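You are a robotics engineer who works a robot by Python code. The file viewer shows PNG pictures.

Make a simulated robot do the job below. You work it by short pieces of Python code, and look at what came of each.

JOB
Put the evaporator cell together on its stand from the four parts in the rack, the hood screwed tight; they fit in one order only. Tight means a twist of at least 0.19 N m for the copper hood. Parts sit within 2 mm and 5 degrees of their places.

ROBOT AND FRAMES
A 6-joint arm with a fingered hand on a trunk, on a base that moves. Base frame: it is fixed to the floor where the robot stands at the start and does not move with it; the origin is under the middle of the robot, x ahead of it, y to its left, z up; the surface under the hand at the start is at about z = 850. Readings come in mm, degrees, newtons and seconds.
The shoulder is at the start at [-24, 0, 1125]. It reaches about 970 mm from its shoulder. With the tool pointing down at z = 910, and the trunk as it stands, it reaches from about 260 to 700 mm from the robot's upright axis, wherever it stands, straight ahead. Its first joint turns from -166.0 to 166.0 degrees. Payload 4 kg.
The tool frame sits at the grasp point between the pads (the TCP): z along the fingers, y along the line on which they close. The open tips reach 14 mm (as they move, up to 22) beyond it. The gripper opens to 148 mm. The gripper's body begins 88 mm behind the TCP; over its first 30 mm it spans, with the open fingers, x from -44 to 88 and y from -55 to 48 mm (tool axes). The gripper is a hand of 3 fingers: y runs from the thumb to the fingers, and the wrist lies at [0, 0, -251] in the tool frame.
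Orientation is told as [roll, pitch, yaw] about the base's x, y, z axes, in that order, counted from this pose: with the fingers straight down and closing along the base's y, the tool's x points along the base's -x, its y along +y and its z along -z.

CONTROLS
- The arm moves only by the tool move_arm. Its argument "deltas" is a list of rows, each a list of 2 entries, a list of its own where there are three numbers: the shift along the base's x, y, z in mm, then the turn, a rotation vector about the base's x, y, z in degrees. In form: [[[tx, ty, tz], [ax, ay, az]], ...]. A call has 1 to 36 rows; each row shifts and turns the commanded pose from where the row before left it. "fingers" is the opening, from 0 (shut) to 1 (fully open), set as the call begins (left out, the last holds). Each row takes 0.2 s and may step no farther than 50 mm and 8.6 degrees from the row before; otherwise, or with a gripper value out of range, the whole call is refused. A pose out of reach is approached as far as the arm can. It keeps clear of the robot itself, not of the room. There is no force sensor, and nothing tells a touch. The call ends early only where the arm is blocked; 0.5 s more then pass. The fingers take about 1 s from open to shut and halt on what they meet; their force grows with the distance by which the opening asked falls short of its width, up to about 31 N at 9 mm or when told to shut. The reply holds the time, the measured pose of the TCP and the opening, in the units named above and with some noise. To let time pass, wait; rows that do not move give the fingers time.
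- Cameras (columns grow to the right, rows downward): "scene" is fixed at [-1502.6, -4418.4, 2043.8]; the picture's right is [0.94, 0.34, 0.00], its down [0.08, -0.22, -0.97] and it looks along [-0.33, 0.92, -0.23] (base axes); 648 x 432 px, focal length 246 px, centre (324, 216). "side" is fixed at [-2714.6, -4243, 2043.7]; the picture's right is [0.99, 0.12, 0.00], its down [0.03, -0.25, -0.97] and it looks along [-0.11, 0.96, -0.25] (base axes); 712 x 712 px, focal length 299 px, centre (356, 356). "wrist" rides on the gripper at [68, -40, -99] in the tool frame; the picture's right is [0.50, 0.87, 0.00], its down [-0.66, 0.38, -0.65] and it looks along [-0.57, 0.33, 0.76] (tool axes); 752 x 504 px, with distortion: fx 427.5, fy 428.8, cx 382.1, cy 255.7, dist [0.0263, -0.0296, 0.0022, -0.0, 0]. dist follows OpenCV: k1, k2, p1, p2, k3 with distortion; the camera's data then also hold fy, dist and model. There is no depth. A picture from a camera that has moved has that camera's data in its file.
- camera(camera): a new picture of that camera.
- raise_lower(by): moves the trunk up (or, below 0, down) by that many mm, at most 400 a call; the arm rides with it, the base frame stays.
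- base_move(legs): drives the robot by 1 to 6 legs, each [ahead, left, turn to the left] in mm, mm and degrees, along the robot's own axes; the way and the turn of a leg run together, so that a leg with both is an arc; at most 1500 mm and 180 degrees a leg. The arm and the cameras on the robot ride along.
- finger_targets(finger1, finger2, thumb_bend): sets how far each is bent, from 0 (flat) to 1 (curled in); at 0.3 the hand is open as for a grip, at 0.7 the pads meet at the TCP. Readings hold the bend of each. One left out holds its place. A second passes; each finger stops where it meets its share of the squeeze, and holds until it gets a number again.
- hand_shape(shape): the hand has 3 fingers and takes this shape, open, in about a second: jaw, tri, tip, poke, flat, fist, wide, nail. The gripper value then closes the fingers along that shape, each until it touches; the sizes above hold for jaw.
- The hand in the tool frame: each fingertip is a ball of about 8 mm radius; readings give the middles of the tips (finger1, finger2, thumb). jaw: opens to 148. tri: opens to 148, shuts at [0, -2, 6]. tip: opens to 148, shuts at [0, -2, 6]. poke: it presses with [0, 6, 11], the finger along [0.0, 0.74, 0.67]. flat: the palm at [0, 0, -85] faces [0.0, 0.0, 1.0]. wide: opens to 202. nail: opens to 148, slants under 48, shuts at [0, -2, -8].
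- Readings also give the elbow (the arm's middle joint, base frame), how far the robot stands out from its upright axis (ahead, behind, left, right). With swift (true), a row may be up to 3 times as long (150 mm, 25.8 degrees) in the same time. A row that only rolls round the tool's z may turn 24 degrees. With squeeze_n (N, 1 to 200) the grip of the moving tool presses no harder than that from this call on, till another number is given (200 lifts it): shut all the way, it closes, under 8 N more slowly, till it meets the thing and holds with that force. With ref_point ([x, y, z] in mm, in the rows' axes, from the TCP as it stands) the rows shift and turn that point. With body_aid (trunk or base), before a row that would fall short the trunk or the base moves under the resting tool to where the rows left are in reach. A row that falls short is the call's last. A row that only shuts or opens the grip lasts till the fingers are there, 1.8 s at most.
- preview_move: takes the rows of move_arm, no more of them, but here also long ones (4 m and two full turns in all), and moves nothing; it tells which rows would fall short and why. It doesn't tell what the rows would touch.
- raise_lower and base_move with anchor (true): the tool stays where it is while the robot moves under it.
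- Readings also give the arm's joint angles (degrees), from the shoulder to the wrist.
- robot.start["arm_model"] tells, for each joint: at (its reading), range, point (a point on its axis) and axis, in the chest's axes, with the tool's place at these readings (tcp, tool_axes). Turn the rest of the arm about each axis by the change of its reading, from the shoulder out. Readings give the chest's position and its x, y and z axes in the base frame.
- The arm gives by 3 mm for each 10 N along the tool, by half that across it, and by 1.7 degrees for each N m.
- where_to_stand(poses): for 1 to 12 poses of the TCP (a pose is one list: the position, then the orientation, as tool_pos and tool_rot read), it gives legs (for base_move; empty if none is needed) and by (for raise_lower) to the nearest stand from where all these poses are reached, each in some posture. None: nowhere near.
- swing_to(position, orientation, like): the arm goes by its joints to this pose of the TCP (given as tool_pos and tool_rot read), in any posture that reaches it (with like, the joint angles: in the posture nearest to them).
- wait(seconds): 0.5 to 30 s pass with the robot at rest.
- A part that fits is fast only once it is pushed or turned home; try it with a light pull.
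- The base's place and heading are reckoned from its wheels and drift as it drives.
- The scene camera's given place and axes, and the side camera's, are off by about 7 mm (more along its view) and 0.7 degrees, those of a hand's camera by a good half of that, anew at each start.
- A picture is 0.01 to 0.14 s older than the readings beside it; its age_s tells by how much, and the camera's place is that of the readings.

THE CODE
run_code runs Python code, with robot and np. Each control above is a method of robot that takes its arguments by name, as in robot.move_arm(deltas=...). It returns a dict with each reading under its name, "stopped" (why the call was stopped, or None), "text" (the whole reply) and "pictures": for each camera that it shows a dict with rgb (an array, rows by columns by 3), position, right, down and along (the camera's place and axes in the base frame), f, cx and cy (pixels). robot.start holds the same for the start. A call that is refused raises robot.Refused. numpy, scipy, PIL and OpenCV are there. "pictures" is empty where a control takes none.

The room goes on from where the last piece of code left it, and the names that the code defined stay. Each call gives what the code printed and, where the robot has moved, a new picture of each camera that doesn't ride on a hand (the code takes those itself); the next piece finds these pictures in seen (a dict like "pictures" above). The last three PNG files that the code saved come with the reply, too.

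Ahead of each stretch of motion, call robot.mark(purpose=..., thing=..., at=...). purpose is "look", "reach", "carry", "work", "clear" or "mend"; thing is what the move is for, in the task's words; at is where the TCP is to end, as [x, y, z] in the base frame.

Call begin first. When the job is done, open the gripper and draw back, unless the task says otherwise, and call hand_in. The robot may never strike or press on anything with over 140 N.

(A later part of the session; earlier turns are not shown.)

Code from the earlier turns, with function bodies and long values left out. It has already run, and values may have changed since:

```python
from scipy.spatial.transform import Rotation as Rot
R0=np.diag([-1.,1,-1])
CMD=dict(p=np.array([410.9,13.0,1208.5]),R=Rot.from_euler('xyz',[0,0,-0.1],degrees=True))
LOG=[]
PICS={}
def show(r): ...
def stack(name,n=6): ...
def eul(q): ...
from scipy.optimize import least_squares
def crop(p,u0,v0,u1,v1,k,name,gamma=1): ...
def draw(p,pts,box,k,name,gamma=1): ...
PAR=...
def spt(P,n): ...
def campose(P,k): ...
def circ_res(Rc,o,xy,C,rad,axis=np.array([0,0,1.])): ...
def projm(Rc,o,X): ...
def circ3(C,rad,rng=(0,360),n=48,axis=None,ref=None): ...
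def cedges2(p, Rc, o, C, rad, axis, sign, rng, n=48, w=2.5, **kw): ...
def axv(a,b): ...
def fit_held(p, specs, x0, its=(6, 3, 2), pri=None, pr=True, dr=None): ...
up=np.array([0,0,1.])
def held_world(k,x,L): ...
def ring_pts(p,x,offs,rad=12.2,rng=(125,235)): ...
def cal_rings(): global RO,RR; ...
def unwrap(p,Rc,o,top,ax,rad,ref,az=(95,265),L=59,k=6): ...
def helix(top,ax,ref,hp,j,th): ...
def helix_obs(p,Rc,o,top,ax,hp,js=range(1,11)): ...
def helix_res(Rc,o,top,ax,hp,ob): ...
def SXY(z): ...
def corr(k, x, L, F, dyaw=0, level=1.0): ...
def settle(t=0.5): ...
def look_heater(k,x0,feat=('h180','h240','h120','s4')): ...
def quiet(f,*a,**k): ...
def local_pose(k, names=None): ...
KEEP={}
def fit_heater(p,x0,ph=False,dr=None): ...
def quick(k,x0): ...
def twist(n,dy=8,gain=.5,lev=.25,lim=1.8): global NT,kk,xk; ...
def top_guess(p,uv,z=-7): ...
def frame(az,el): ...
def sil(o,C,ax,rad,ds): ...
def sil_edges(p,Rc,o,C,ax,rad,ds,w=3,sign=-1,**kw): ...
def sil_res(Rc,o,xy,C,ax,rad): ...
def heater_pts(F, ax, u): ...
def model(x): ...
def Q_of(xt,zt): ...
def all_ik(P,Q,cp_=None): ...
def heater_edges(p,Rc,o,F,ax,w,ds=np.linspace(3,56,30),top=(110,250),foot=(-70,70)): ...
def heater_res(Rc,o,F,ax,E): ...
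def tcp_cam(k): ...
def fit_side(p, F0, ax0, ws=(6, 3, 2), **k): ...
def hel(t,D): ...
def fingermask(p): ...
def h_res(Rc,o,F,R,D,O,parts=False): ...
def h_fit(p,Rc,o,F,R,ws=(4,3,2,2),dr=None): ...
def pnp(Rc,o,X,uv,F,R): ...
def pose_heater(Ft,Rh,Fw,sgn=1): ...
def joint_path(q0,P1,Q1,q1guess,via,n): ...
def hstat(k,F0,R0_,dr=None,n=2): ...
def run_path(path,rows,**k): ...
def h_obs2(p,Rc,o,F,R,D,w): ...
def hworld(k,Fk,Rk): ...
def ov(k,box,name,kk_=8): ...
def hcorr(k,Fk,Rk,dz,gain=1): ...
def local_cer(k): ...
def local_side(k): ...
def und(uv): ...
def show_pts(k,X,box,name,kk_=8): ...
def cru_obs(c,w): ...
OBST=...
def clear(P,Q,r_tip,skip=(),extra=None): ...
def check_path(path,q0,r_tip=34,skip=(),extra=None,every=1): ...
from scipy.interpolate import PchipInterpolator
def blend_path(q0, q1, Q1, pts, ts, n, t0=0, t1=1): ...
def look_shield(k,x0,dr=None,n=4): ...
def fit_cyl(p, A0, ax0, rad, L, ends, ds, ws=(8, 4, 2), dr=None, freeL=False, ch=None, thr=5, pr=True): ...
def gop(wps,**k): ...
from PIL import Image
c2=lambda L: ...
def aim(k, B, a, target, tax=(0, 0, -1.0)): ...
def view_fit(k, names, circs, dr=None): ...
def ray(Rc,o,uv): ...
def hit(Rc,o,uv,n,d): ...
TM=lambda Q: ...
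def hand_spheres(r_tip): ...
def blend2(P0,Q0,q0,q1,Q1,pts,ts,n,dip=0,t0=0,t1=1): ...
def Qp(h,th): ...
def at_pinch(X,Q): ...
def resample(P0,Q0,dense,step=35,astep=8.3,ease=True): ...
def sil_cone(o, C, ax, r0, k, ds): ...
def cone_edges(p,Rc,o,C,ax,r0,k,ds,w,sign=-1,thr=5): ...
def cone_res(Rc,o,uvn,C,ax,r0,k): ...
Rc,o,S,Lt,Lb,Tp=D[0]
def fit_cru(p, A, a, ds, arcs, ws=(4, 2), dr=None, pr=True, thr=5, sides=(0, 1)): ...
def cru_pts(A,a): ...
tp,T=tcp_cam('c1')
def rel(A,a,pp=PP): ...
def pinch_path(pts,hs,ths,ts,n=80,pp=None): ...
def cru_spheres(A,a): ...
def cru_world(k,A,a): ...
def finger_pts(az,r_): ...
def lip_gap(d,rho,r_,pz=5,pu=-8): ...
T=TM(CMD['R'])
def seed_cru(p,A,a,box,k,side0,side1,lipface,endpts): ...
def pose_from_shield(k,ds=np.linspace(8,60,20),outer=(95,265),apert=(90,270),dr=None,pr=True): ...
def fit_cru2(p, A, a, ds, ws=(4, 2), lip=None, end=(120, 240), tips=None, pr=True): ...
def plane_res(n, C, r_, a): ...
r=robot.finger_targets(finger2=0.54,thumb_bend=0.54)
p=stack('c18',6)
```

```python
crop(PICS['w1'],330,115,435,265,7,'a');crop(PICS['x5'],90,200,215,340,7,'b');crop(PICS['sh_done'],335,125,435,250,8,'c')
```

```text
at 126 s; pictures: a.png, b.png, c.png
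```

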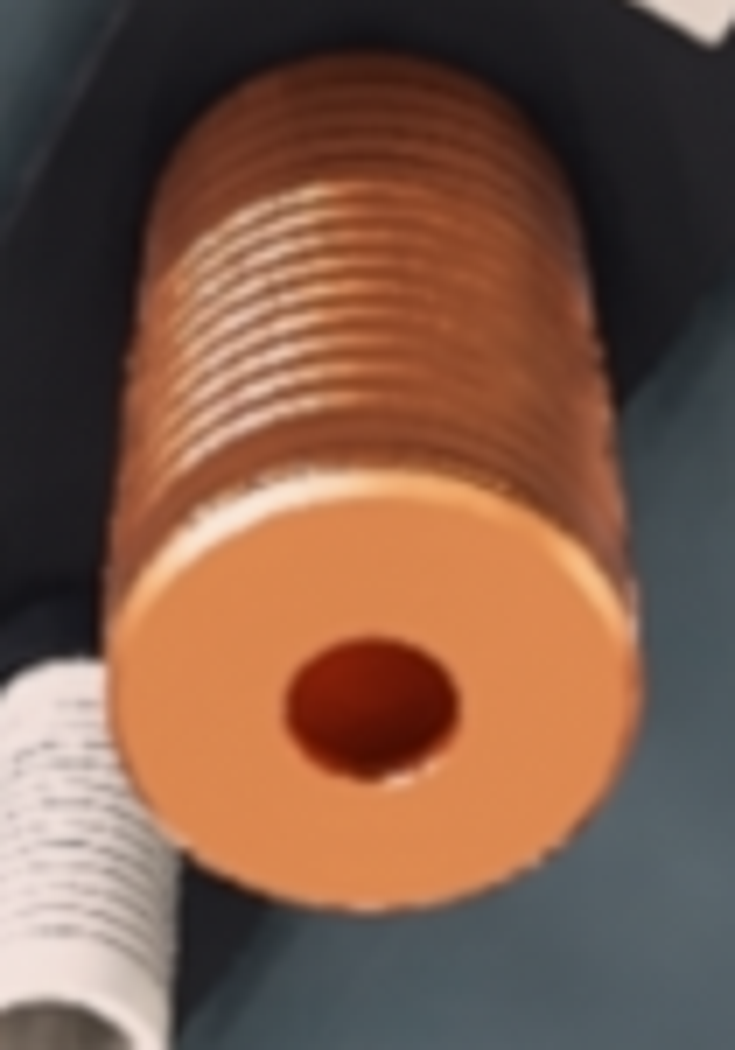

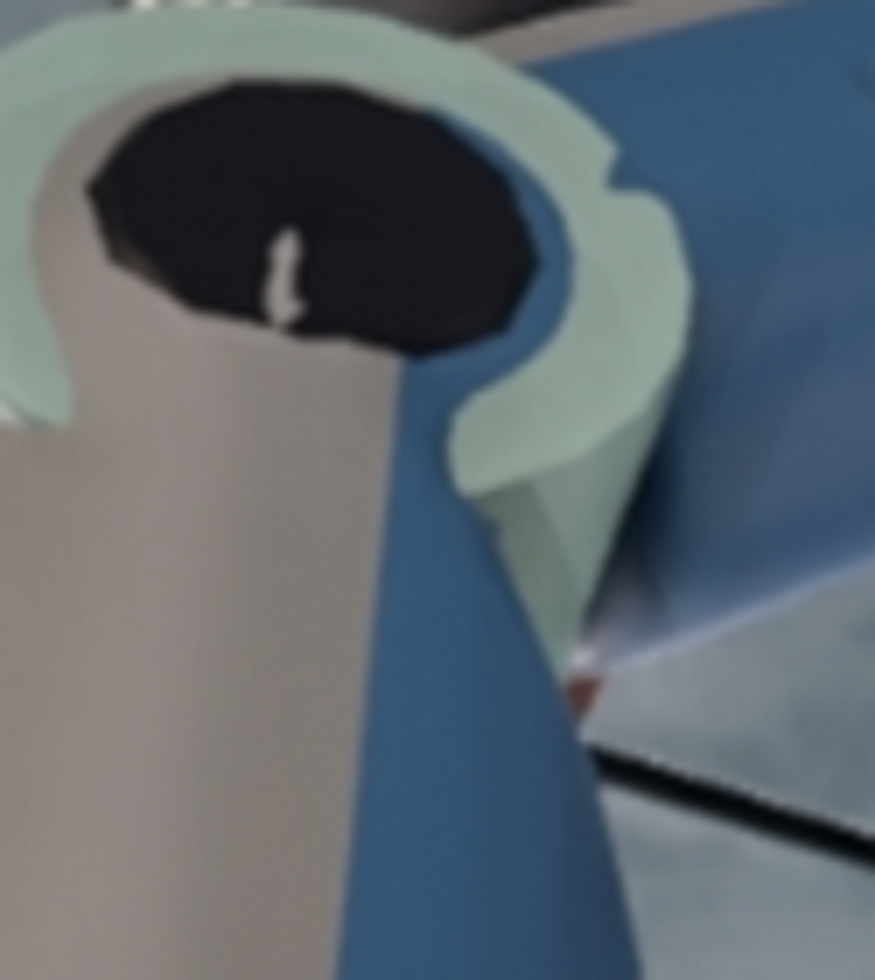

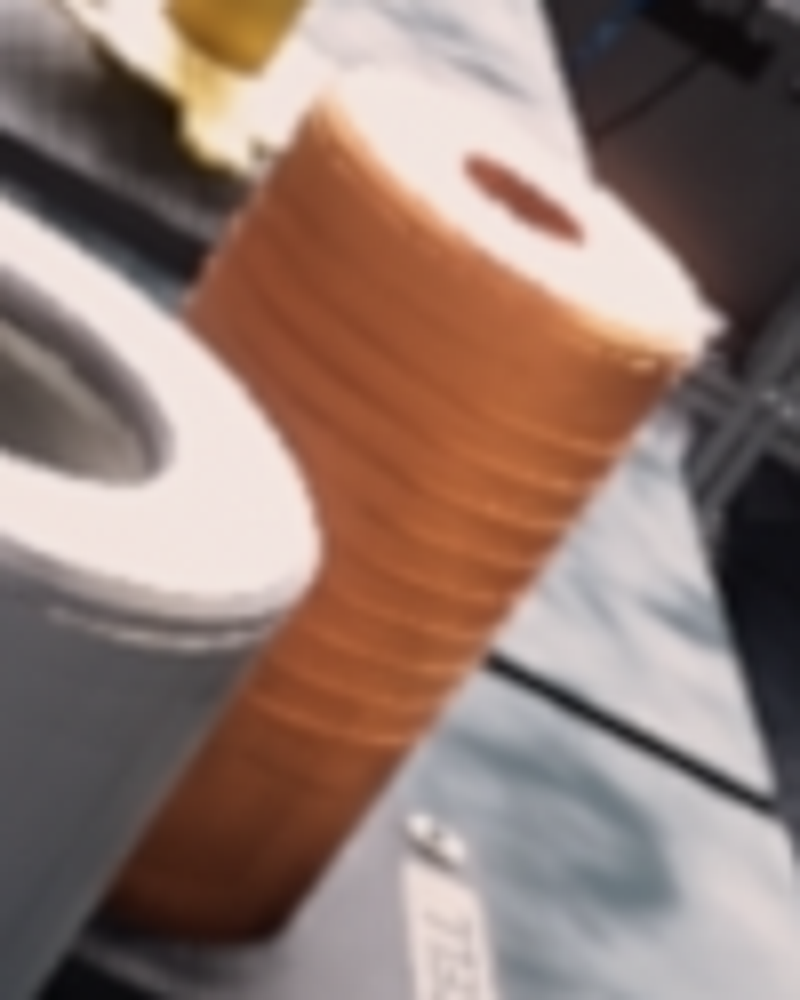

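```python
OBST['shield']=(572.4,-80.5,17.8,982)
HOOD=np.array([495.7,-279.6])
Qh=Rot.from_euler('xyz',[0,0,-5],degrees=True);Ph=np.r_[HOOD+[-1.3,0],972.]
cs=PchipInterpolator([0,.15,.45,.8,1],np.array([CMD['p'],CMD['p']+[-2,14,26],[545,-130,1032],[500,-266,1000],Ph]))
from scipy.spatial.transform import Slerp
sl=Slerp([0,1],Rot.concatenate([CMD['R'],Qh]))
dense=[(cs(t),sl(float(np.clip((t-.04)/.82,0,1)))) for t in np.linspace(0,1,81)[1:]]
path=resample(CMD['p'],CMD['R'],dense,step=30,astep=8);q0=np.array(LOG[-1]['joint angles'])
rows=check_path(path,q0,62)
print(clear(CMD['p'],CMD['R'],62))
pv=robot.preview_move(deltas=rows)['text'];print(pv)
```

```text
[ 569.  -67. 1001.] [-13.  46.  72. -53.  83.   7.] e0.0 step 14 1.2 ('shield', 18.3)
[ 568.  -61. 1015.] [-12.  41.  76. -50.  78.   0.] e0.0 step 15 8.0 ('shield', 29.2)
[ 565.  -67. 1022.] [-11.  37.  80. -48.  72.  -7.] e0.0 step 9 8.0 ('shield', 29.7)
[ 559.  -85. 1027.] [ -7.  33.  84. -44.  66. -16.] e0.0 step 20 8.0 ('shield', 21.9)
[ 552. -109. 1031.] [ -3.  29.  88. -40.  60. -28.] e0.0 step 26 8.0 ('shield', 21.1)
[ 544. -134. 1032.] [  2.  26.  90. -33.  55. -41.] e0.0 step 26 8.0 ('shield', 34.2)
[ 534. -162. 1029.] [  8.  25.  91. -26.  51. -55.] e0.0 step 30 6.9 ('shield', 55.7)
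[ 525. -190. 1024.] [ 13.  25.  91. -20.  49. -68.] e0.0 step 30 5.7 ('shield', 81.1)
[ 516. -218. 1018.] [ 18.  26.  90. -13.  49. -80.] e0.0 step 30 5.6 ('hood', 74.2)
[ 507. -245. 1010.] [ 22.  28.  88.  -6.  51. -94.] e0.0 step 30 6.3 ('hood', 62.5)
[ 500. -266. 1000.] [  27.   31.   84.    1.   55. -107.] e0.0 step 24 7.9 ('hood', 52.4)
[ 496. -276.  986.] [  29.   34.   80.    4.   59. -116.] e0.0 step 18 6.0 ('hood', 42.6)
[ 494. -280.  972.] [  29.   35.   81.    4.   57. -116.] e0.0 step 15 0.0 ('hood', 35.1)
rows 13 max step 29.8 8.0
('shield', 9.1)
every row is in reach
fingertips at the last pose, as now bent (base frame): [[421.0, -227.0, 970.0], [521.0, -268.0, 966.0], [493.0, -310.0, 965.0]]
at 126 s; pictures: scene, side
```

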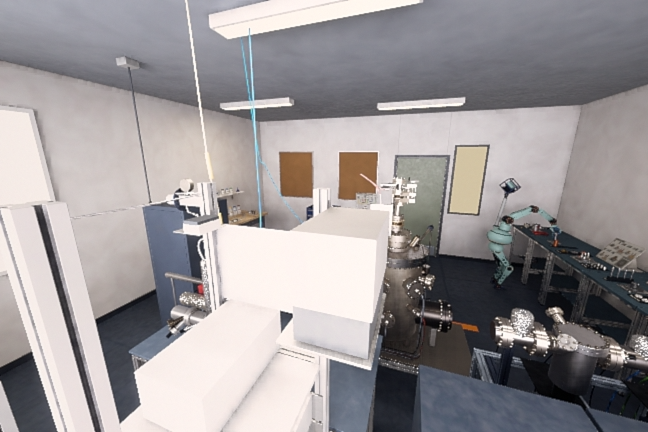

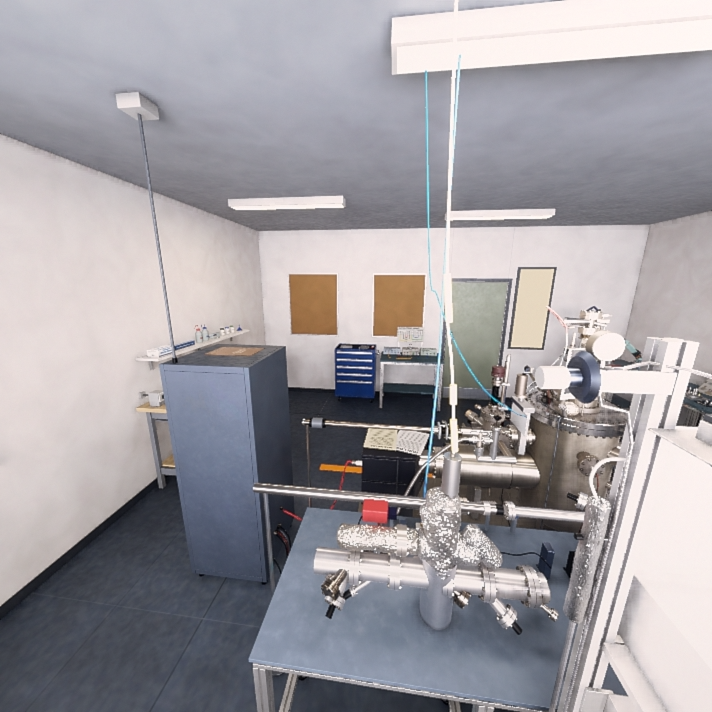

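```python
print([(round(l['time']),l['shape']) for i,l in enumerate(LOG) if i==0 or l['shape']!=LOG[i-1]['shape']])
robot.mark(purpose='reach',thing='copper hood',at=[495.7,-279.6,932])
r=run_path(path,rows,fingers=0.72);print(r['shape'],r['bend'])
p=stack('h0',6)
Image.fromarray(p['rgb']).resize((1504,1008),Image.LANCZOS).save('b.png')
```

```text
[(3, 'jaw'), (98, 'fingers')]
t 129.1 pos [494.7, -280.2, 971.5] rot [0.2, -0.1, -5.1] w 104.0 stop None | cmd [ 494.4 -279.6  972. ] [ 0.  0. -5.]
   tips [[52.5, 31.2, 5.7], [-53.3, 31.2, 6.2], [0.0, -60.6, 6.1]] q [29.2, 35.4, 0.0, 80.8, 4.7, 57.2, -116.4] base [4.5, 1.5, -0.1]
jaw [0.41, 0.41, 0.42]
pos sd [0. 0. 0.] dir sd [0. 0. 0.]
[ 424.7 -313.7 1069.9] taken
at 129 s; pictures: scene, side, b.png
```

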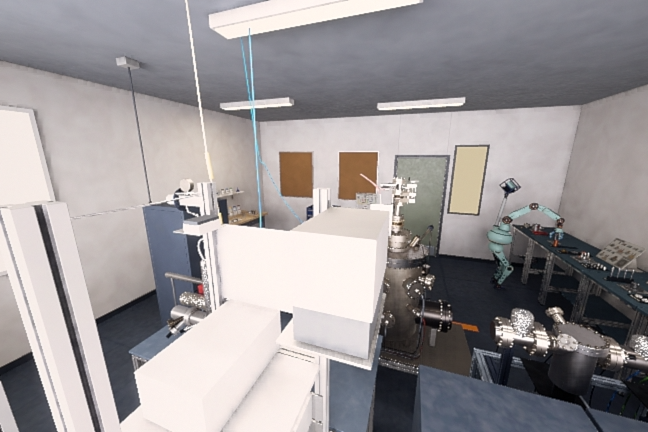

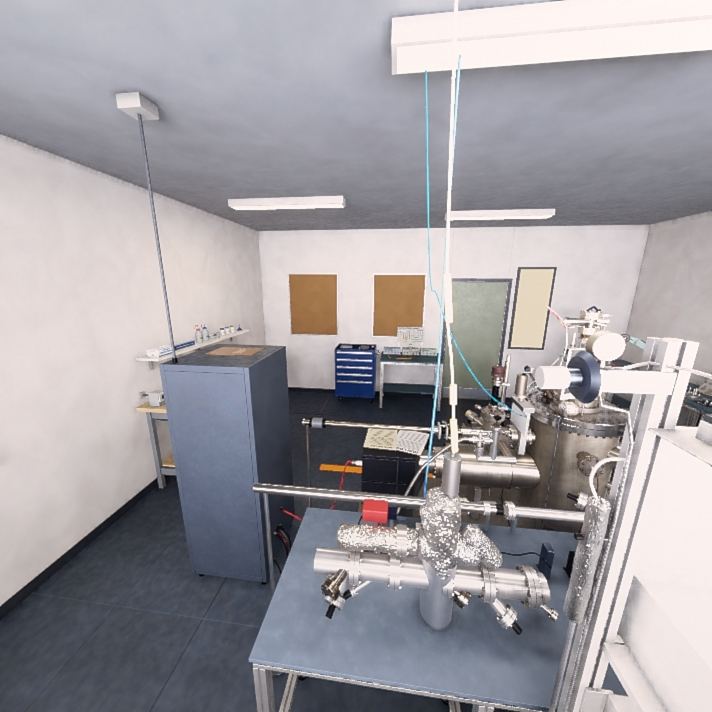

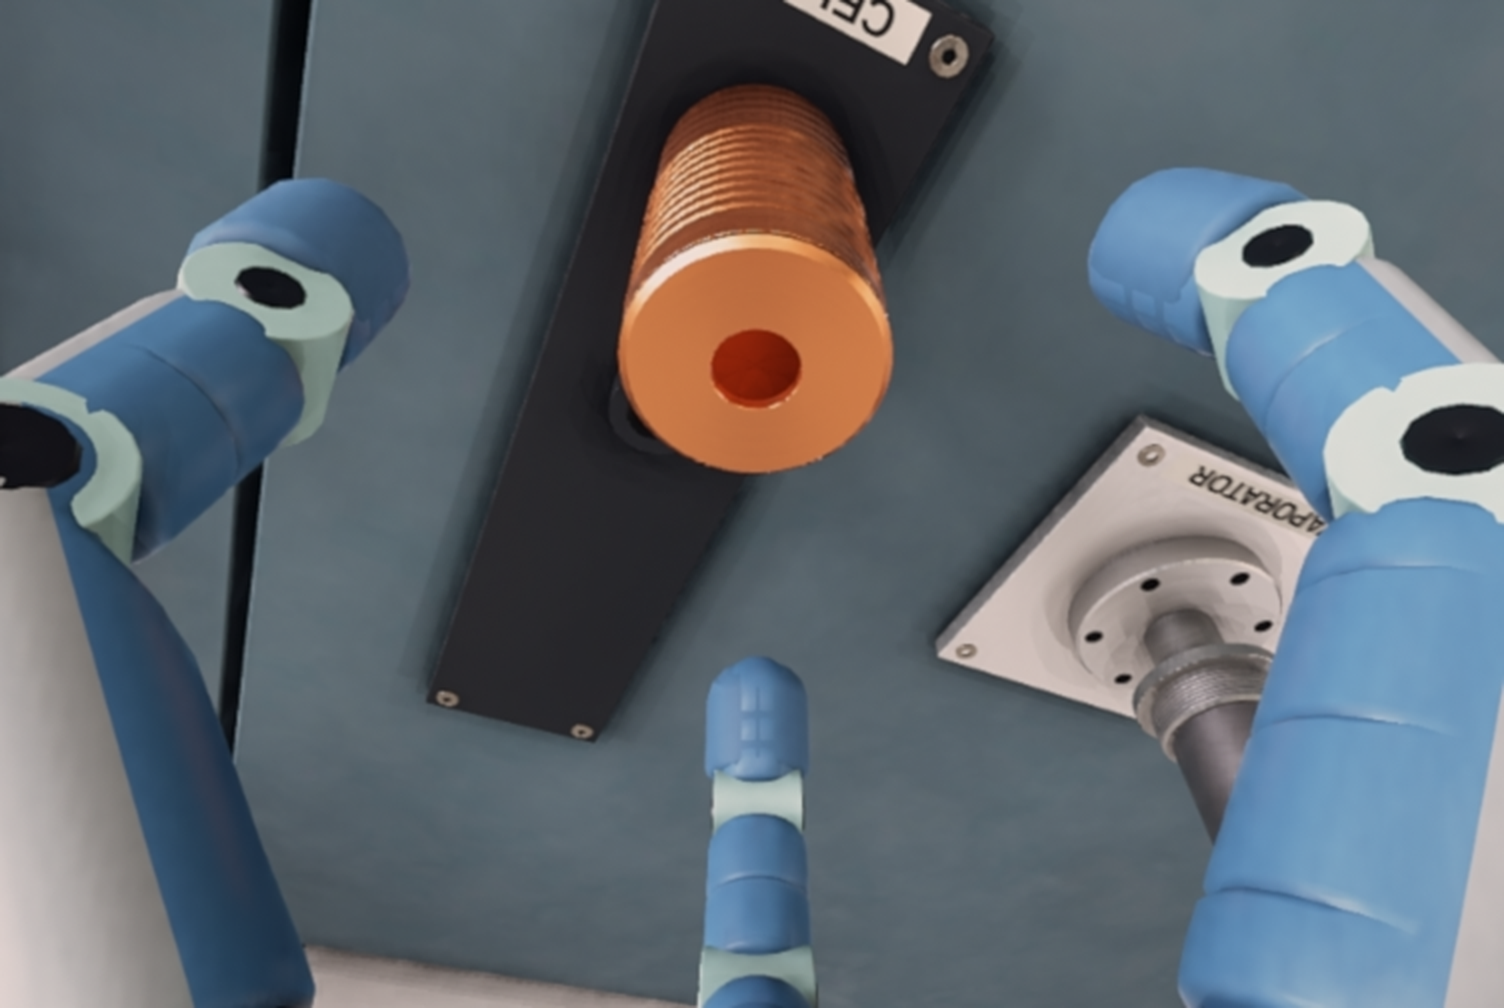

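```python
print(local_pose('h0',['r2','r3','r4','s1','s4','h180','h240','h300']),[round(PAR['h0_%d'%i],2) for i in range(6)])
Rc,o=campose(PAR,'h0');x=np.array([495.7,-279.6,941.8,22.8,7.5,23.9,23.9])
for w in(4,2):
    C=x[:3]
    Of=cedges2(p,Rc,o,C,x[3],up,-1,(-50,50),n=24,w=w,thr=5)
    Hn=cedges2(p,Rc,o,C,x[4],up,1,(0,350),n=36,w=w,thr=5)
    Bt=cedges2(p,Rc,o,np.r_[x[:2],858.4],x[5],up,-1,(115,245),n=24,w=w,thr=4)
    S=sil_edges(p,Rc,o,np.r_[x[:2],858],up,x[6],np.linspace(8,80,30),w,sign=0,thr=5,ch=0)
    def f(x): return np.concatenate([circ_res(Rc,o,und(Of),x[:3],x[3]),circ_res(Rc,o,und(Hn),x[:3],x[4]),circ_res(Rc,o,und(Bt),np.r_[x[:2],858.4],x[5])]+[sil_res(Rc,o,und(s_),np.r_[x[:2],858],up,x[6]) for s_ in S if len(s_)]+[[(x[5]-x[6])*3]])
    s=least_squares(f,x,loss='cauchy',f_scale=.4);x=s.x;print(x.round(2),np.median(np.abs(s.fun)).round(2),len(Of),len(Hn),len(Bt))
draw(p,[Of,Hn,Bt]+S,(290,30,470,250),5,'a')
tp,T=tcp_cam('h0');print(tp.round(2),(tp-CMD['p']).round(2),eul(Rot.from_matrix(T@R0.T)).round(2))
HD=x.copy()
```

```text
0.1319176620996111 [np.float64(-0.54), np.float64(-0.26), np.float64(-0.32), np.float64(-0.03), np.float64(-0.02), np.float64(0.03)]
Traceback (most recent call last):
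  File "code132", line 8, in <module>
    S=sil_edges(p,Rc,o,np.r_[x[:2],858],up,x[6],np.linspace(8,80,30),w,sign=0,thr=5,ch=0)
  File "code42", line 20, in sil_edges
    out.append(edges(p,A,n,sign,w,**kw))
               ~~~~~^^^^^^^^^^^^^^^^^^^
  File "code14", line 7, in edges
    g=gray(p,ch);s=np.arange(-w-1,w+1.001,.1);out=[]
  File "code14", line 5, in gray
    return a.mean(2) if ch is None else a@np.array(ch,float)
                                        ~^~~~~~~~~~~~~~~~~~~
ValueError: matmul: Input operand 1 does not have enough dimensions (has 0, gufunc core with signature (n?,k),(k,m?)->(n?,m?) requires 1)
at 129 s; pictures: none, as the robot has not moved
```

```python
CU=[1,0,-.3]
x=np.array([495.7,-279.6,941.8,22.8,7.5,23.9,23.9])
for w in(4,2):
    C=x[:3]
    Of=cedges2(p,Rc,o,C,x[3],up,-1,(-50,50),n=24,w=w,thr=5,ch=CU)
    Hn=cedges2(p,Rc,o,C,x[4],up,1,(0,350),n=36,w=w,thr=5)
    Bt=cedges2(p,Rc,o,np.r_[x[:2],858.4],x[5],up,-1,(115,245),n=24,w=w,thr=4,ch=CU)
    S=sil_edges(p,Rc,o,np.r_[x[:2],858],up,x[6],np.linspace(8,80,30),w,sign=-1,thr=5,ch=CU)
    def f(x): return np.concatenate([circ_res(Rc,o,und(Of),x[:3],x[3]),circ_res(Rc,o,und(Hn),x[:3],x[4]),circ_res(Rc,o,und(Bt),np.r_[x[:2],858.4],x[5])]+[sil_res(Rc,o,und(s_),np.r_[x[:2],858],up,x[6]) for s_ in S if len(s_)]+[[(x[5]-x[6])*3]])
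    s=least_squares(f,x,loss='cauchy',f_scale=.4);x=s.x;print(x.round(2),np.median(np.abs(s.fun)).round(2),len(Of),len(Hn),len(Bt))
draw(p,[Of,Hn,Bt]+S,(290,30,470,250),5,'a')
print([sil_res(Rc,o,und(s_),np.r_[x[:2],858],up,x[6]).round(1) for s_ in S])
tp,T=tcp_cam('h0');print(tp.round(2),(tp-CMD['p']).round(2),eul(Rot.from_matrix(T@R0.T)).round(2))
HD=x.copy()
```

```text
[ 495.09 -279.76  942.87   22.87    7.85   23.91   24.43] 0.19 24 36 24
[ 495.06 -279.76  942.92   22.86    7.85   23.89   24.43] 0.19 24 36 24
[array([-2.9, -3.2, -3.4, -2.8, -2.8, -1.8, -0.9,  0. , -0.2,  0.1,  0.2,
        0.2,  0.5, -0.3,  0.1, -0.3, -0.1,  0.3,  0.3,  0. ,  0.3,  0.5,
       -0.2,  0. , -0.1,  0. ,  0.3, -0.1, -1.7, -2.3]), array([-1.9, -1.9, -2.1, -2.4, -3.7, -3.2, -1.7, -0.6, -0. ,  0.8,  1. ,
        0.8, -0.6, -1.2,  0.1,  0.2,  0. , -1. , -0.4,  0.2,  0.6, -0.2,
        0.1,  0.5,  0.1,  0.1,  0. , -3. , -2. ])]
[ 495.4  -279.88  971.31] [ 1.   -0.28 -0.69] [ 0.27 -0.14 -5.23]
at 129 s; pictures: a.png
```

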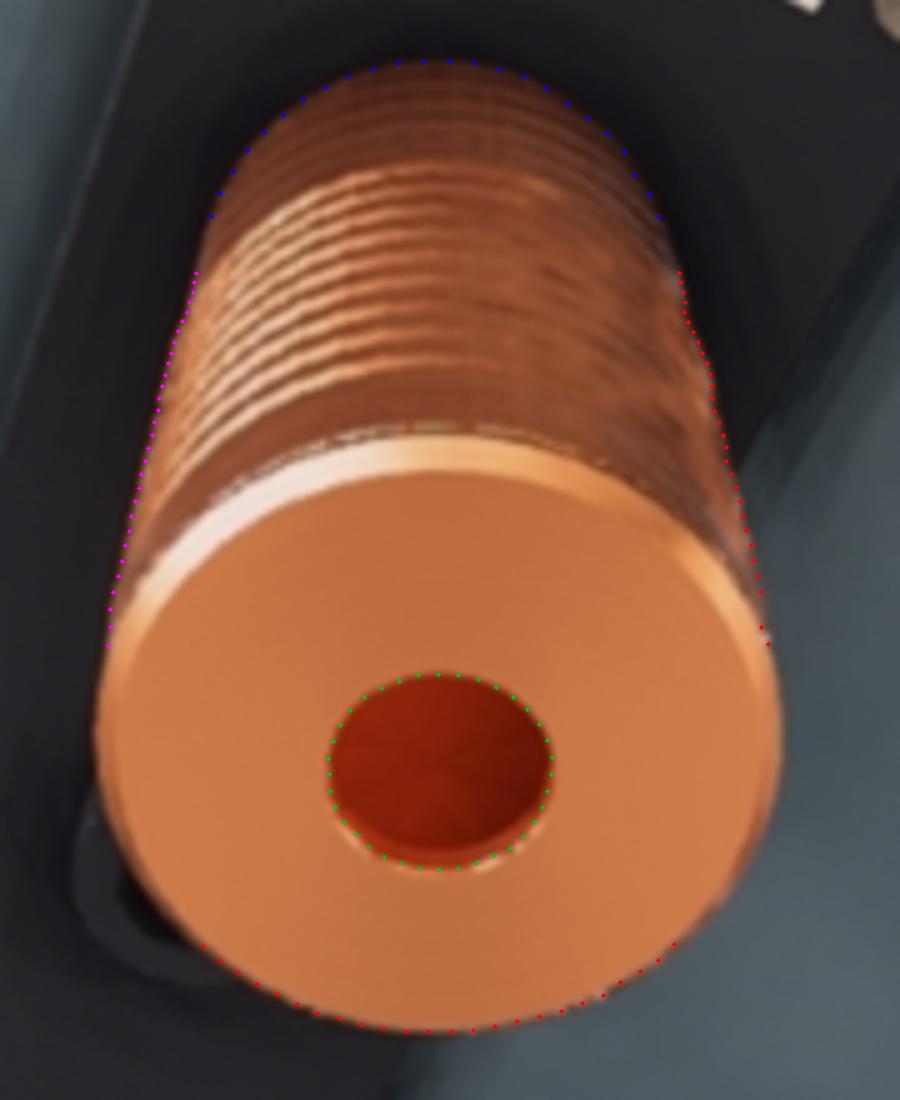

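```python
off=tp-CMD['p'];Pg=np.r_[HD[:2],935.]-off
Qg=Rot.from_euler('xyz',[-.2,.1,-5],degrees=True)
r=gop([(Pg,Qg)],step=12,fingers=0.47,squeeze_n=10)
r=robot.move_arm(deltas=[[[0,0,0],[0,0,0]]],fingers=0.0);LOG.append(r);show(r)
p=stack('h1',6)
HSP=[(0,22.86,-1,(-50,50),dict(ch=CU,thr=5,n=24)),(0,7.85,1,(0,350),dict(thr=5,n=36)),(84.5,23.9,-1,(120,240),dict(ch=CU,thr=4,n=24))]
xh=fit_held(p,HSP,np.array([0,0,-7.9,0,0]),its=(8,4,2),dr=((270,60,490,400),3,'a'));held_world('h1',xh,84.5)
```

```text
t 130.6 pos [496.5, -280.8, 934.4] rot [0.2, -0.1, -5.1] w 68.0 stop None | cmd [ 494.1 -279.5  935.7] [-0.2  0.1 -5. ]
   tips [[35.6, 20.2, 6.5], [-36.2, 20.5, 4.5], [-0.3, -42.0, 5.8]] q [29.0, 38.3, 0.0, 82.1, 4.9, 53.0, -116.5] base [4.5, 1.5, -0.1]
t 132.1 pos [496.5, -281.1, 934.4] rot [0.2, -0.2, -5.1] w 44.5 stop None | cmd [ 494.1 -279.5  935.7] [-0.2  0.1 -5. ]
   tips [[27.1, 16.0, 5.8], [-26.3, 15.2, 5.6], [-0.1, -28.9, 6.0]] q [29.0, 38.3, 0.0, 82.1, 4.9, 53.0, -116.5] base [4.5, 1.5, -0.1]
pos sd [0. 0. 0.] dir sd [0. 0. 0.]
[ 424.2 -315.7 1033.4] taken
top [ 0.25  0.7  -7.9 ] tilt [ 0.12 -0.28] sd [0.15 0.1  0.16 0.09 0.08] rms px [0.15, 0.26, 0.2]
TCP [ 495.28 -281.78  934.96] [ 0.15 -0.07 -5.2 ] top [ 495.08 -281.08  942.87] foot [ 494.99 -281.27  858.37] stand 572.35 -80.42 919.18
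at 132 s; pictures: scene, side, a.png
```

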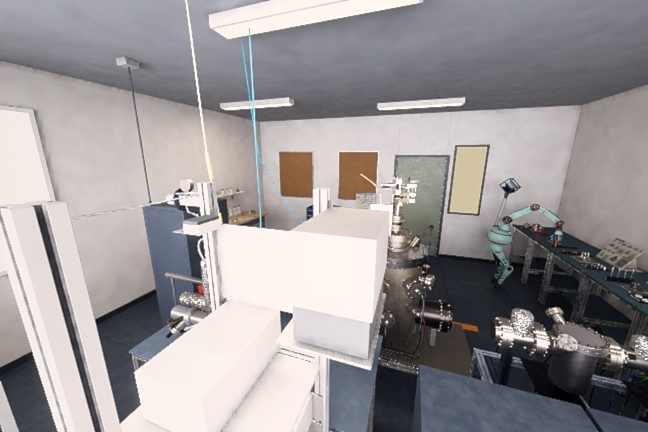

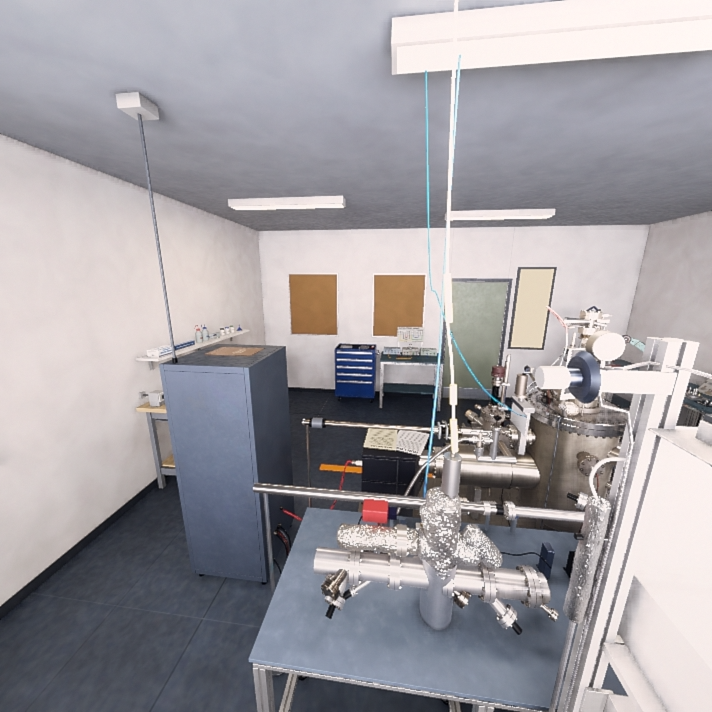

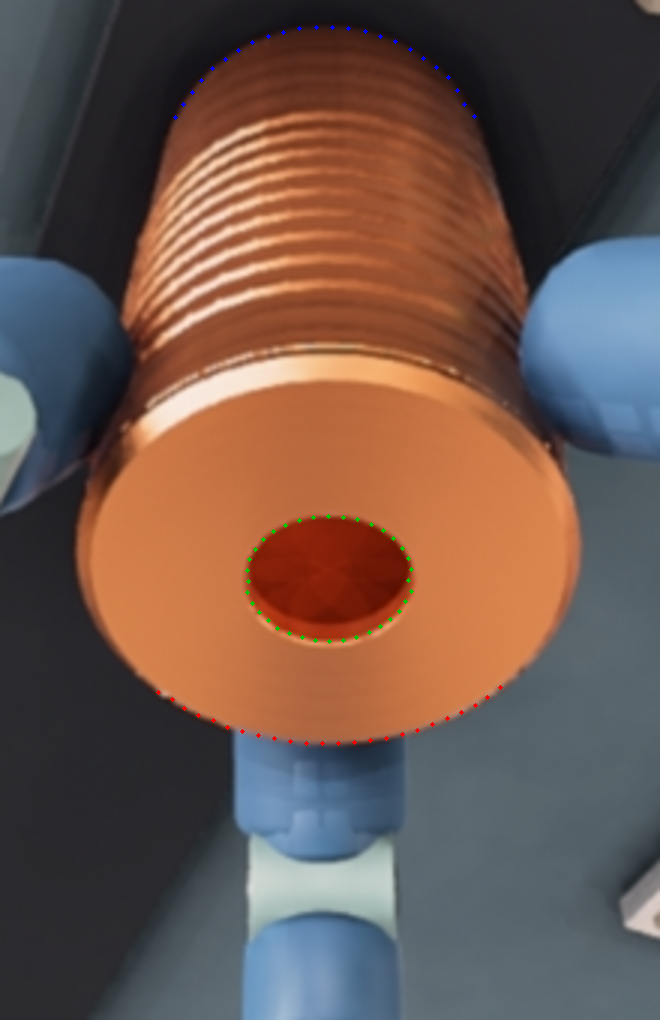

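```python
robot.mark(purpose='carry',thing='copper hood: over the cell onto the thread',at=[572.3,-80.4,985])
r=gop([(CMD['p']+[0,0,20],None)],step=9)
p=stack('h2',6)
xh2=fit_held(p,HSP,xh,its=(8,4,2));held_world('h2',xh2,84.5)
def hood_spheres(x):
    a=axv(*x[3:5]);return np.array([np.r_[X,1.] for d in(30,60,83.5) for X in circ3(x[:3]+a*d,23.4,(0,345),24)])
Qs=Rot.from_euler('xyz',[0,0,66],degrees=True)
foot=xh2[:3]+axv(*xh2[3:5])*84.5
Ps=SXY(991)-TM(Qs)@foot-[1.5,-.5,-.7];print(Ps)
cs=PchipInterpolator([0,.3,.62,.88,1],np.array([CMD['p'],[505,-255,1030],[545,-155,1080],Ps+[-2,-6,9],Ps]))
sl=Slerp([0,1],Rot.concatenate([CMD['R'],Qs]))
dense=[(cs(t),sl(float(np.clip(t/.9,0,1)))) for t in np.linspace(0,1,81)[1:]]
path=resample(CMD['p'],CMD['R'],dense,step=22,astep=7);q0=np.array(LOG[-1]['joint angles'])
OBST.pop('hood',None)
rows=check_path(path,q0,31,extra=hood_spheres(xh2))
pv=robot.preview_move(deltas=rows)['text'];print(pv)
```

```text
t 133.4 pos [495.2, -280.0, 954.3] rot [-0.1, 0.2, -4.8] w 42.6 stop None | cmd [ 494.1 -279.5  955.7] [-0.2  0.1 -5. ]
   tips [[26.0, 16.1, 6.5], [-24.5, 14.9, 5.0], [0.4, -27.8, 6.9]] q [29.1, 36.8, 0.0, 81.2, 4.3, 55.5, -116.5] base [4.5, 1.5, -0.1]
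pos sd [0. 0. 0.] dir sd [0. 0. 0.]
[ 424.9 -315.4 1053.2] taken
top [ 0.24  1.23 -7.59] tilt [-0.23 -0.38] sd [0.15 0.1  0.16 0.09 0.08] rms px [0.14, 0.27, 0.1]
TCP [ 495.16 -281.29  954.24] [-0.07  0.24 -4.78] top [ 495.06 -280.04  961.83] foot [ 494.98 -280.7   877.33] stand 572.35 -80.42 919.18
[ 571.42145607  -80.28531676 1068.61146743]
[ 494. -279.  966.] [  29.   36.   81.    4.   57. -119.] e0.0 step 11 2.9 ('top', 31.2)
[ 496. -275.  987.] [  29.   34.   80.    4.   59. -124.] e0.0 step 21 6.0 ('riser', 50.6)
[ 499. -268. 1006.] [  28.   33.   79.    4.   61. -130.] e0.0 step 21 6.2 ('riser', 66.9)
[ 503. -258. 1025.] [  27.   32.   78.    4.   64. -135.] e0.0 step 21 6.5 ('riser', 83.6)
[ 509. -246. 1040.] [  26.   30.   77.    3.   66. -140.] e0.0 step 21 6.1 ('riser', 98.7)
[ 516. -230. 1052.] [  24.   30.   76.    3.   67. -142.] e0.0 step 21 4.5 ('riser', 111.7)
[ 522. -212. 1062.] [  22.   29.   75.    3.   68. -144.] e0.0 step 21 3.9 ('shield', 98.8)
[ 530. -194. 1070.] [  20.   29.   75.    3.   70. -146.] e0.0 step 21 3.8 ('shield', 80.2)
[ 537. -176. 1077.] [  18.   29.   74.    2.   71. -148.] e0.0 step 21 4.0 ('shield', 62.0)
[ 544. -156. 1080.] [  16.   29.   73.    2.   71. -150.] e0.0 step 21 4.7 ('shield', 44.2)
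[ 552. -137. 1080.] [  14.   29.   72.    2.   72. -153.] e0.0 step 21 5.1 ('shield', 27.7)
[ 559. -117. 1079.] [  12.   29.   71.    2.   72. -156.] e0.0 step 21 4.8 ('shield', 20.5)
[ 566.  -97. 1079.] [  10.   30.   70.    1.   72. -159.] e0.0 step 21 5.7 ('shield', 19.8)
[ 570.  -85. 1077.] [   9.   30.   70.    1.   72. -165.] e0.0 step 13 6.7 ('shield', 18.1)
[ 571.  -80. 1069.] [   8.   31.   71.    1.   71. -164.] e0.0 step 10 0.2 ('shield', 10.4)
rows 15 max step 21.1 6.7
every row is in reach
fingertips at the last pose, as now bent (base frame): [[547.0, -98.0, 1062.0], [569.0, -52.0, 1063.0], [598.0, -92.0, 1062.0]]
at 133 s; pictures: scene, side
```

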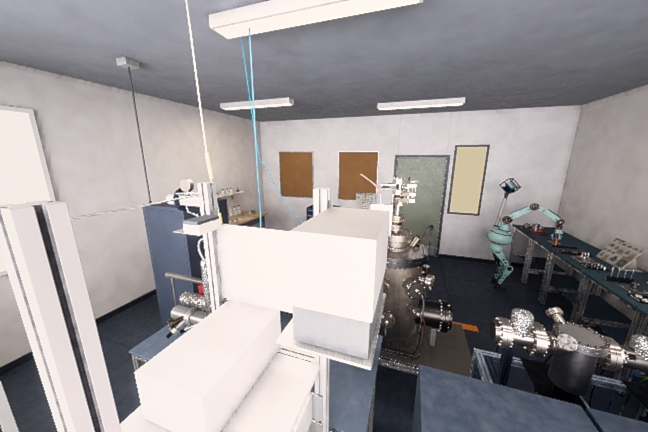

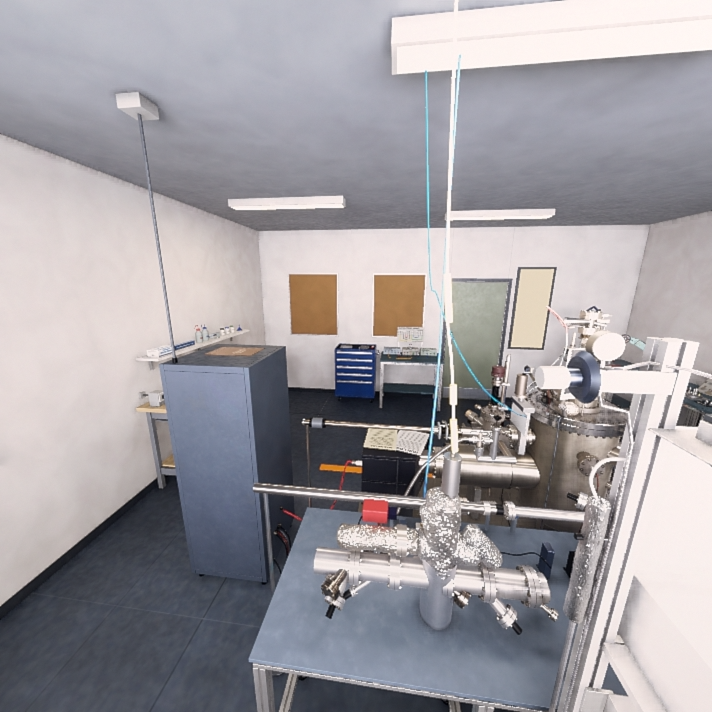

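```python
r=run_path(path,rows)
p=stack('h3',6)
xh3=fit_held(p,HSP,xh2,its=(8,4,2),dr=((270,0,490,400),3,'a'))
Image.fromarray(p['rgb']).resize((1504,1008),Image.LANCZOS).save('b.png')
held_world('h3',xh3,84.5)
Rc,o=campose(PAR,'h3');print({n:projm(Rc,o,spt(PAR,n))[0].round(0) for n in['s1','s2','s3','s4']+['h%d'%a for a in range(0,360,60)]})
```

```text
t 137.0 pos [573.8, -80.5, 1068.0] rot [0.1, -0.3, 66.2] w 42.6 stop None | cmd [ 571.4  -80.3 1068.6] [ 0.  0. 66.]
   tips [[26.0, 16.1, 6.5], [-24.5, 14.9, 5.0], [0.4, -27.8, 6.9]] q [8.3, 31.0, 0.0, 70.3, 1.5, 71.1, -164.7] base [4.5, 1.5, -0.1]
pos sd [0. 0. 0.] dir sd [0. 0. 0.]
[ 581.5 -160.5 1165.7] taken
top [ 0.23  1.39 -7.31] tilt [-0.54 -0.65] sd [0.16 0.12 0.18 0.17 0.22] rms px [0.24, 0.35, 0.72]
TCP [ 572.41  -82.27 1067.26] [ 2.00e-02 -1.40e-01  6.61e+01] top [ 571.04  -81.94 1074.56] foot [572.3  -81.4  990.08] stand 572.35 -80.42 919.18
{'s1': array([472., -39.]), 's2': array([439., 125.]), 's3': array([301., 112.]), 's4': array([297., -62.]), 'h0': array([332.,  44.]), 'h60': array([353.,  87.]), 'h120': array([395.,  91.]), 'h180': array([422.,  54.]), 'h240': array([405.,   8.]), 'h300': array([358.,   2.])}
at 137 s; pictures: scene, side, a.png, b.png
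```

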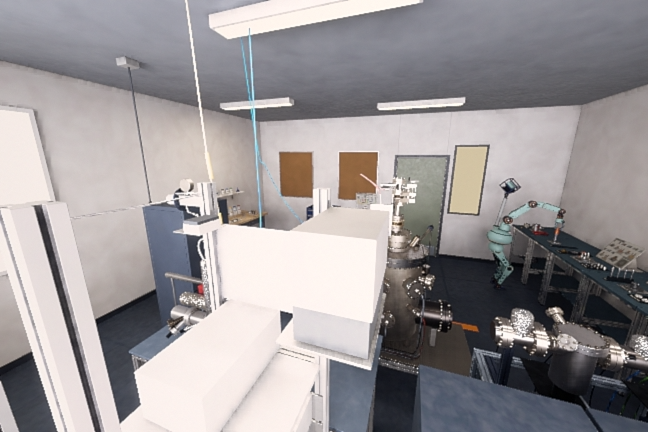

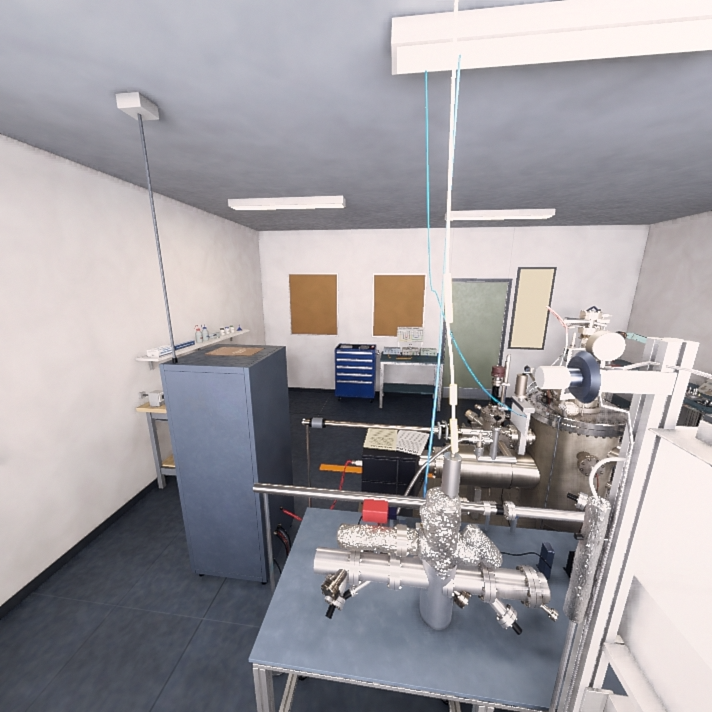

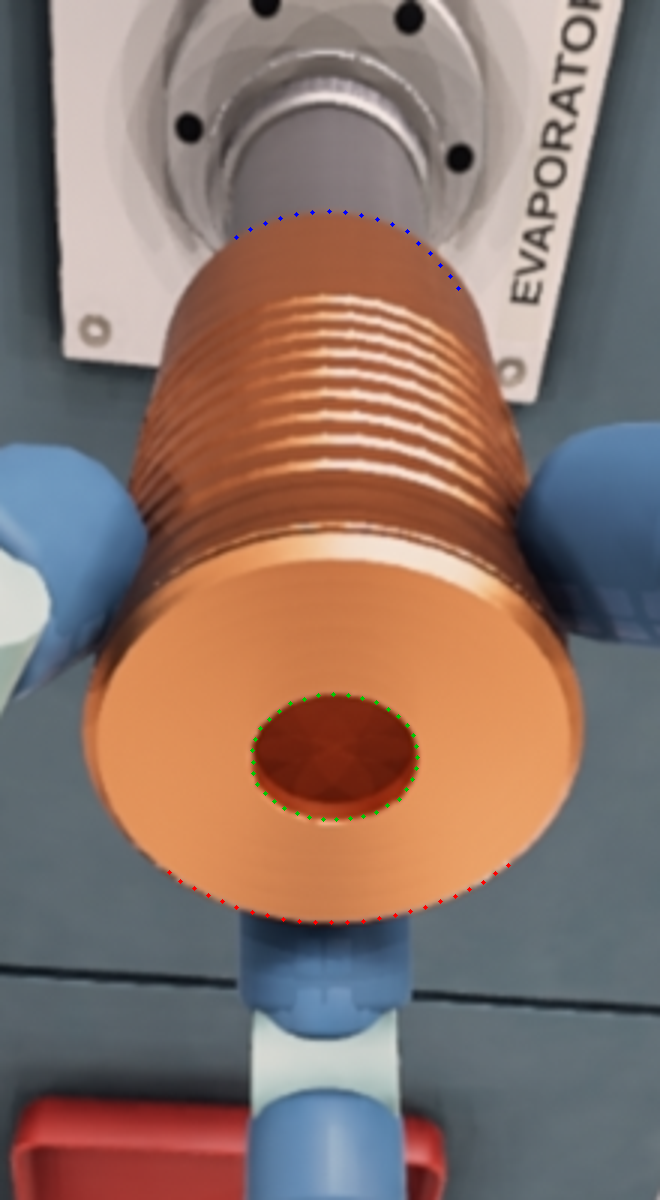

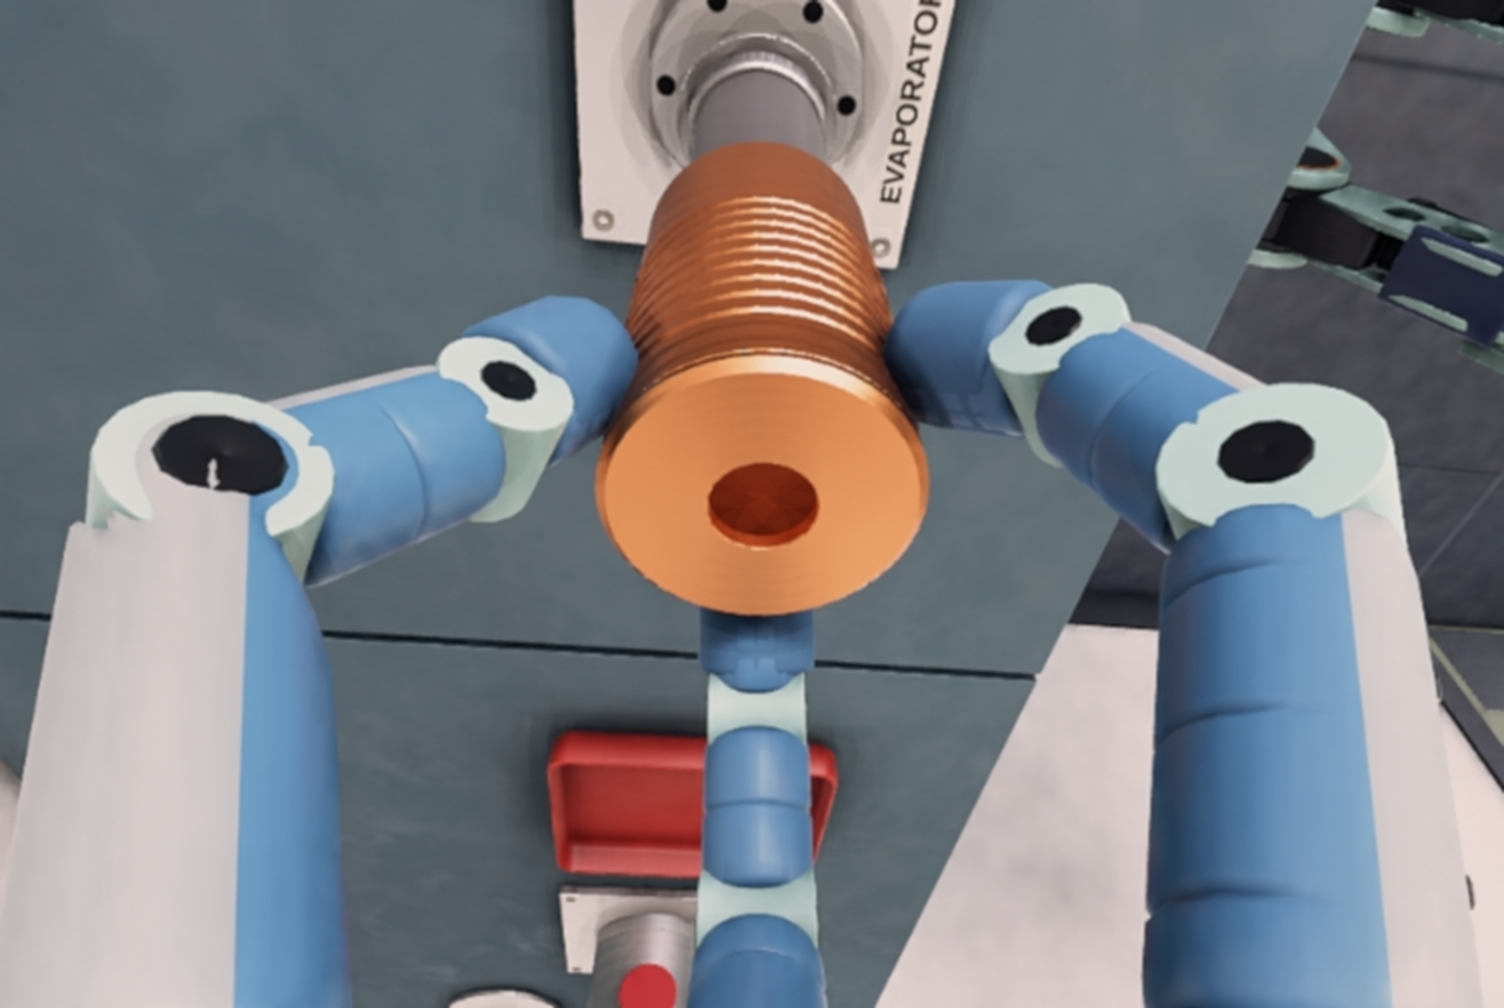

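```python
RB=[1,0,-1]
HSP=[(0,22.86,-1,(-50,50),dict(ch=CU,thr=5,n=24)),(0,7.85,1,(0,350),dict(thr=5,n=36)),(84.5,23.9,-1,(120,240),dict(ch=RB,thr=4,n=24))]
x_=fit_held(PICS['h2'],HSP,xh2,its=(3,2))
xh3=fit_held(p,HSP,xh2,its=(6,4,2),dr=((300,0,460,200),6,'a'))
print(local_pose('h3',['h0','h180','h240','s3']),[round(PAR['h3_%d'%i],2) for i in range(6)])
held_world('h3',xh3,84.5)
Rc,o=campose(PAR,'h3')
draw(p,[projm(Rc,o,circ3(SXY(913.8),20)),projm(Rc,o,circ3(SXY(900),23.5)),np.array(list(KEEP['h3'].values()))],(290,0,460,130),7,'b')
```

```text
top [ 0.25  1.23 -7.59] tilt [-0.23 -0.4 ] sd [0.15 0.1  0.16 0.09 0.08] rms px [0.14, 0.27, 0.08]
top [ 0.21  1.38 -7.28] tilt [-0.36 -0.32] sd [0.15 0.11 0.17 0.1  0.1 ] rms px [0.17, 0.33, 0.29]
1.1279615641414376 [np.float64(0.22), np.float64(1.17), np.float64(0.13), np.float64(0.03), np.float64(-0.0), np.float64(-0.03)]
TCP [ 572.68  -81.05 1067.43] [ 3.000e-02 -1.700e-01  6.607e+01] top [ 571.33  -80.7  1074.71] foot [572.04 -80.17 990.21] stand 572.35 -80.42 919.18
at 137 s; pictures: a.png, b.png
```

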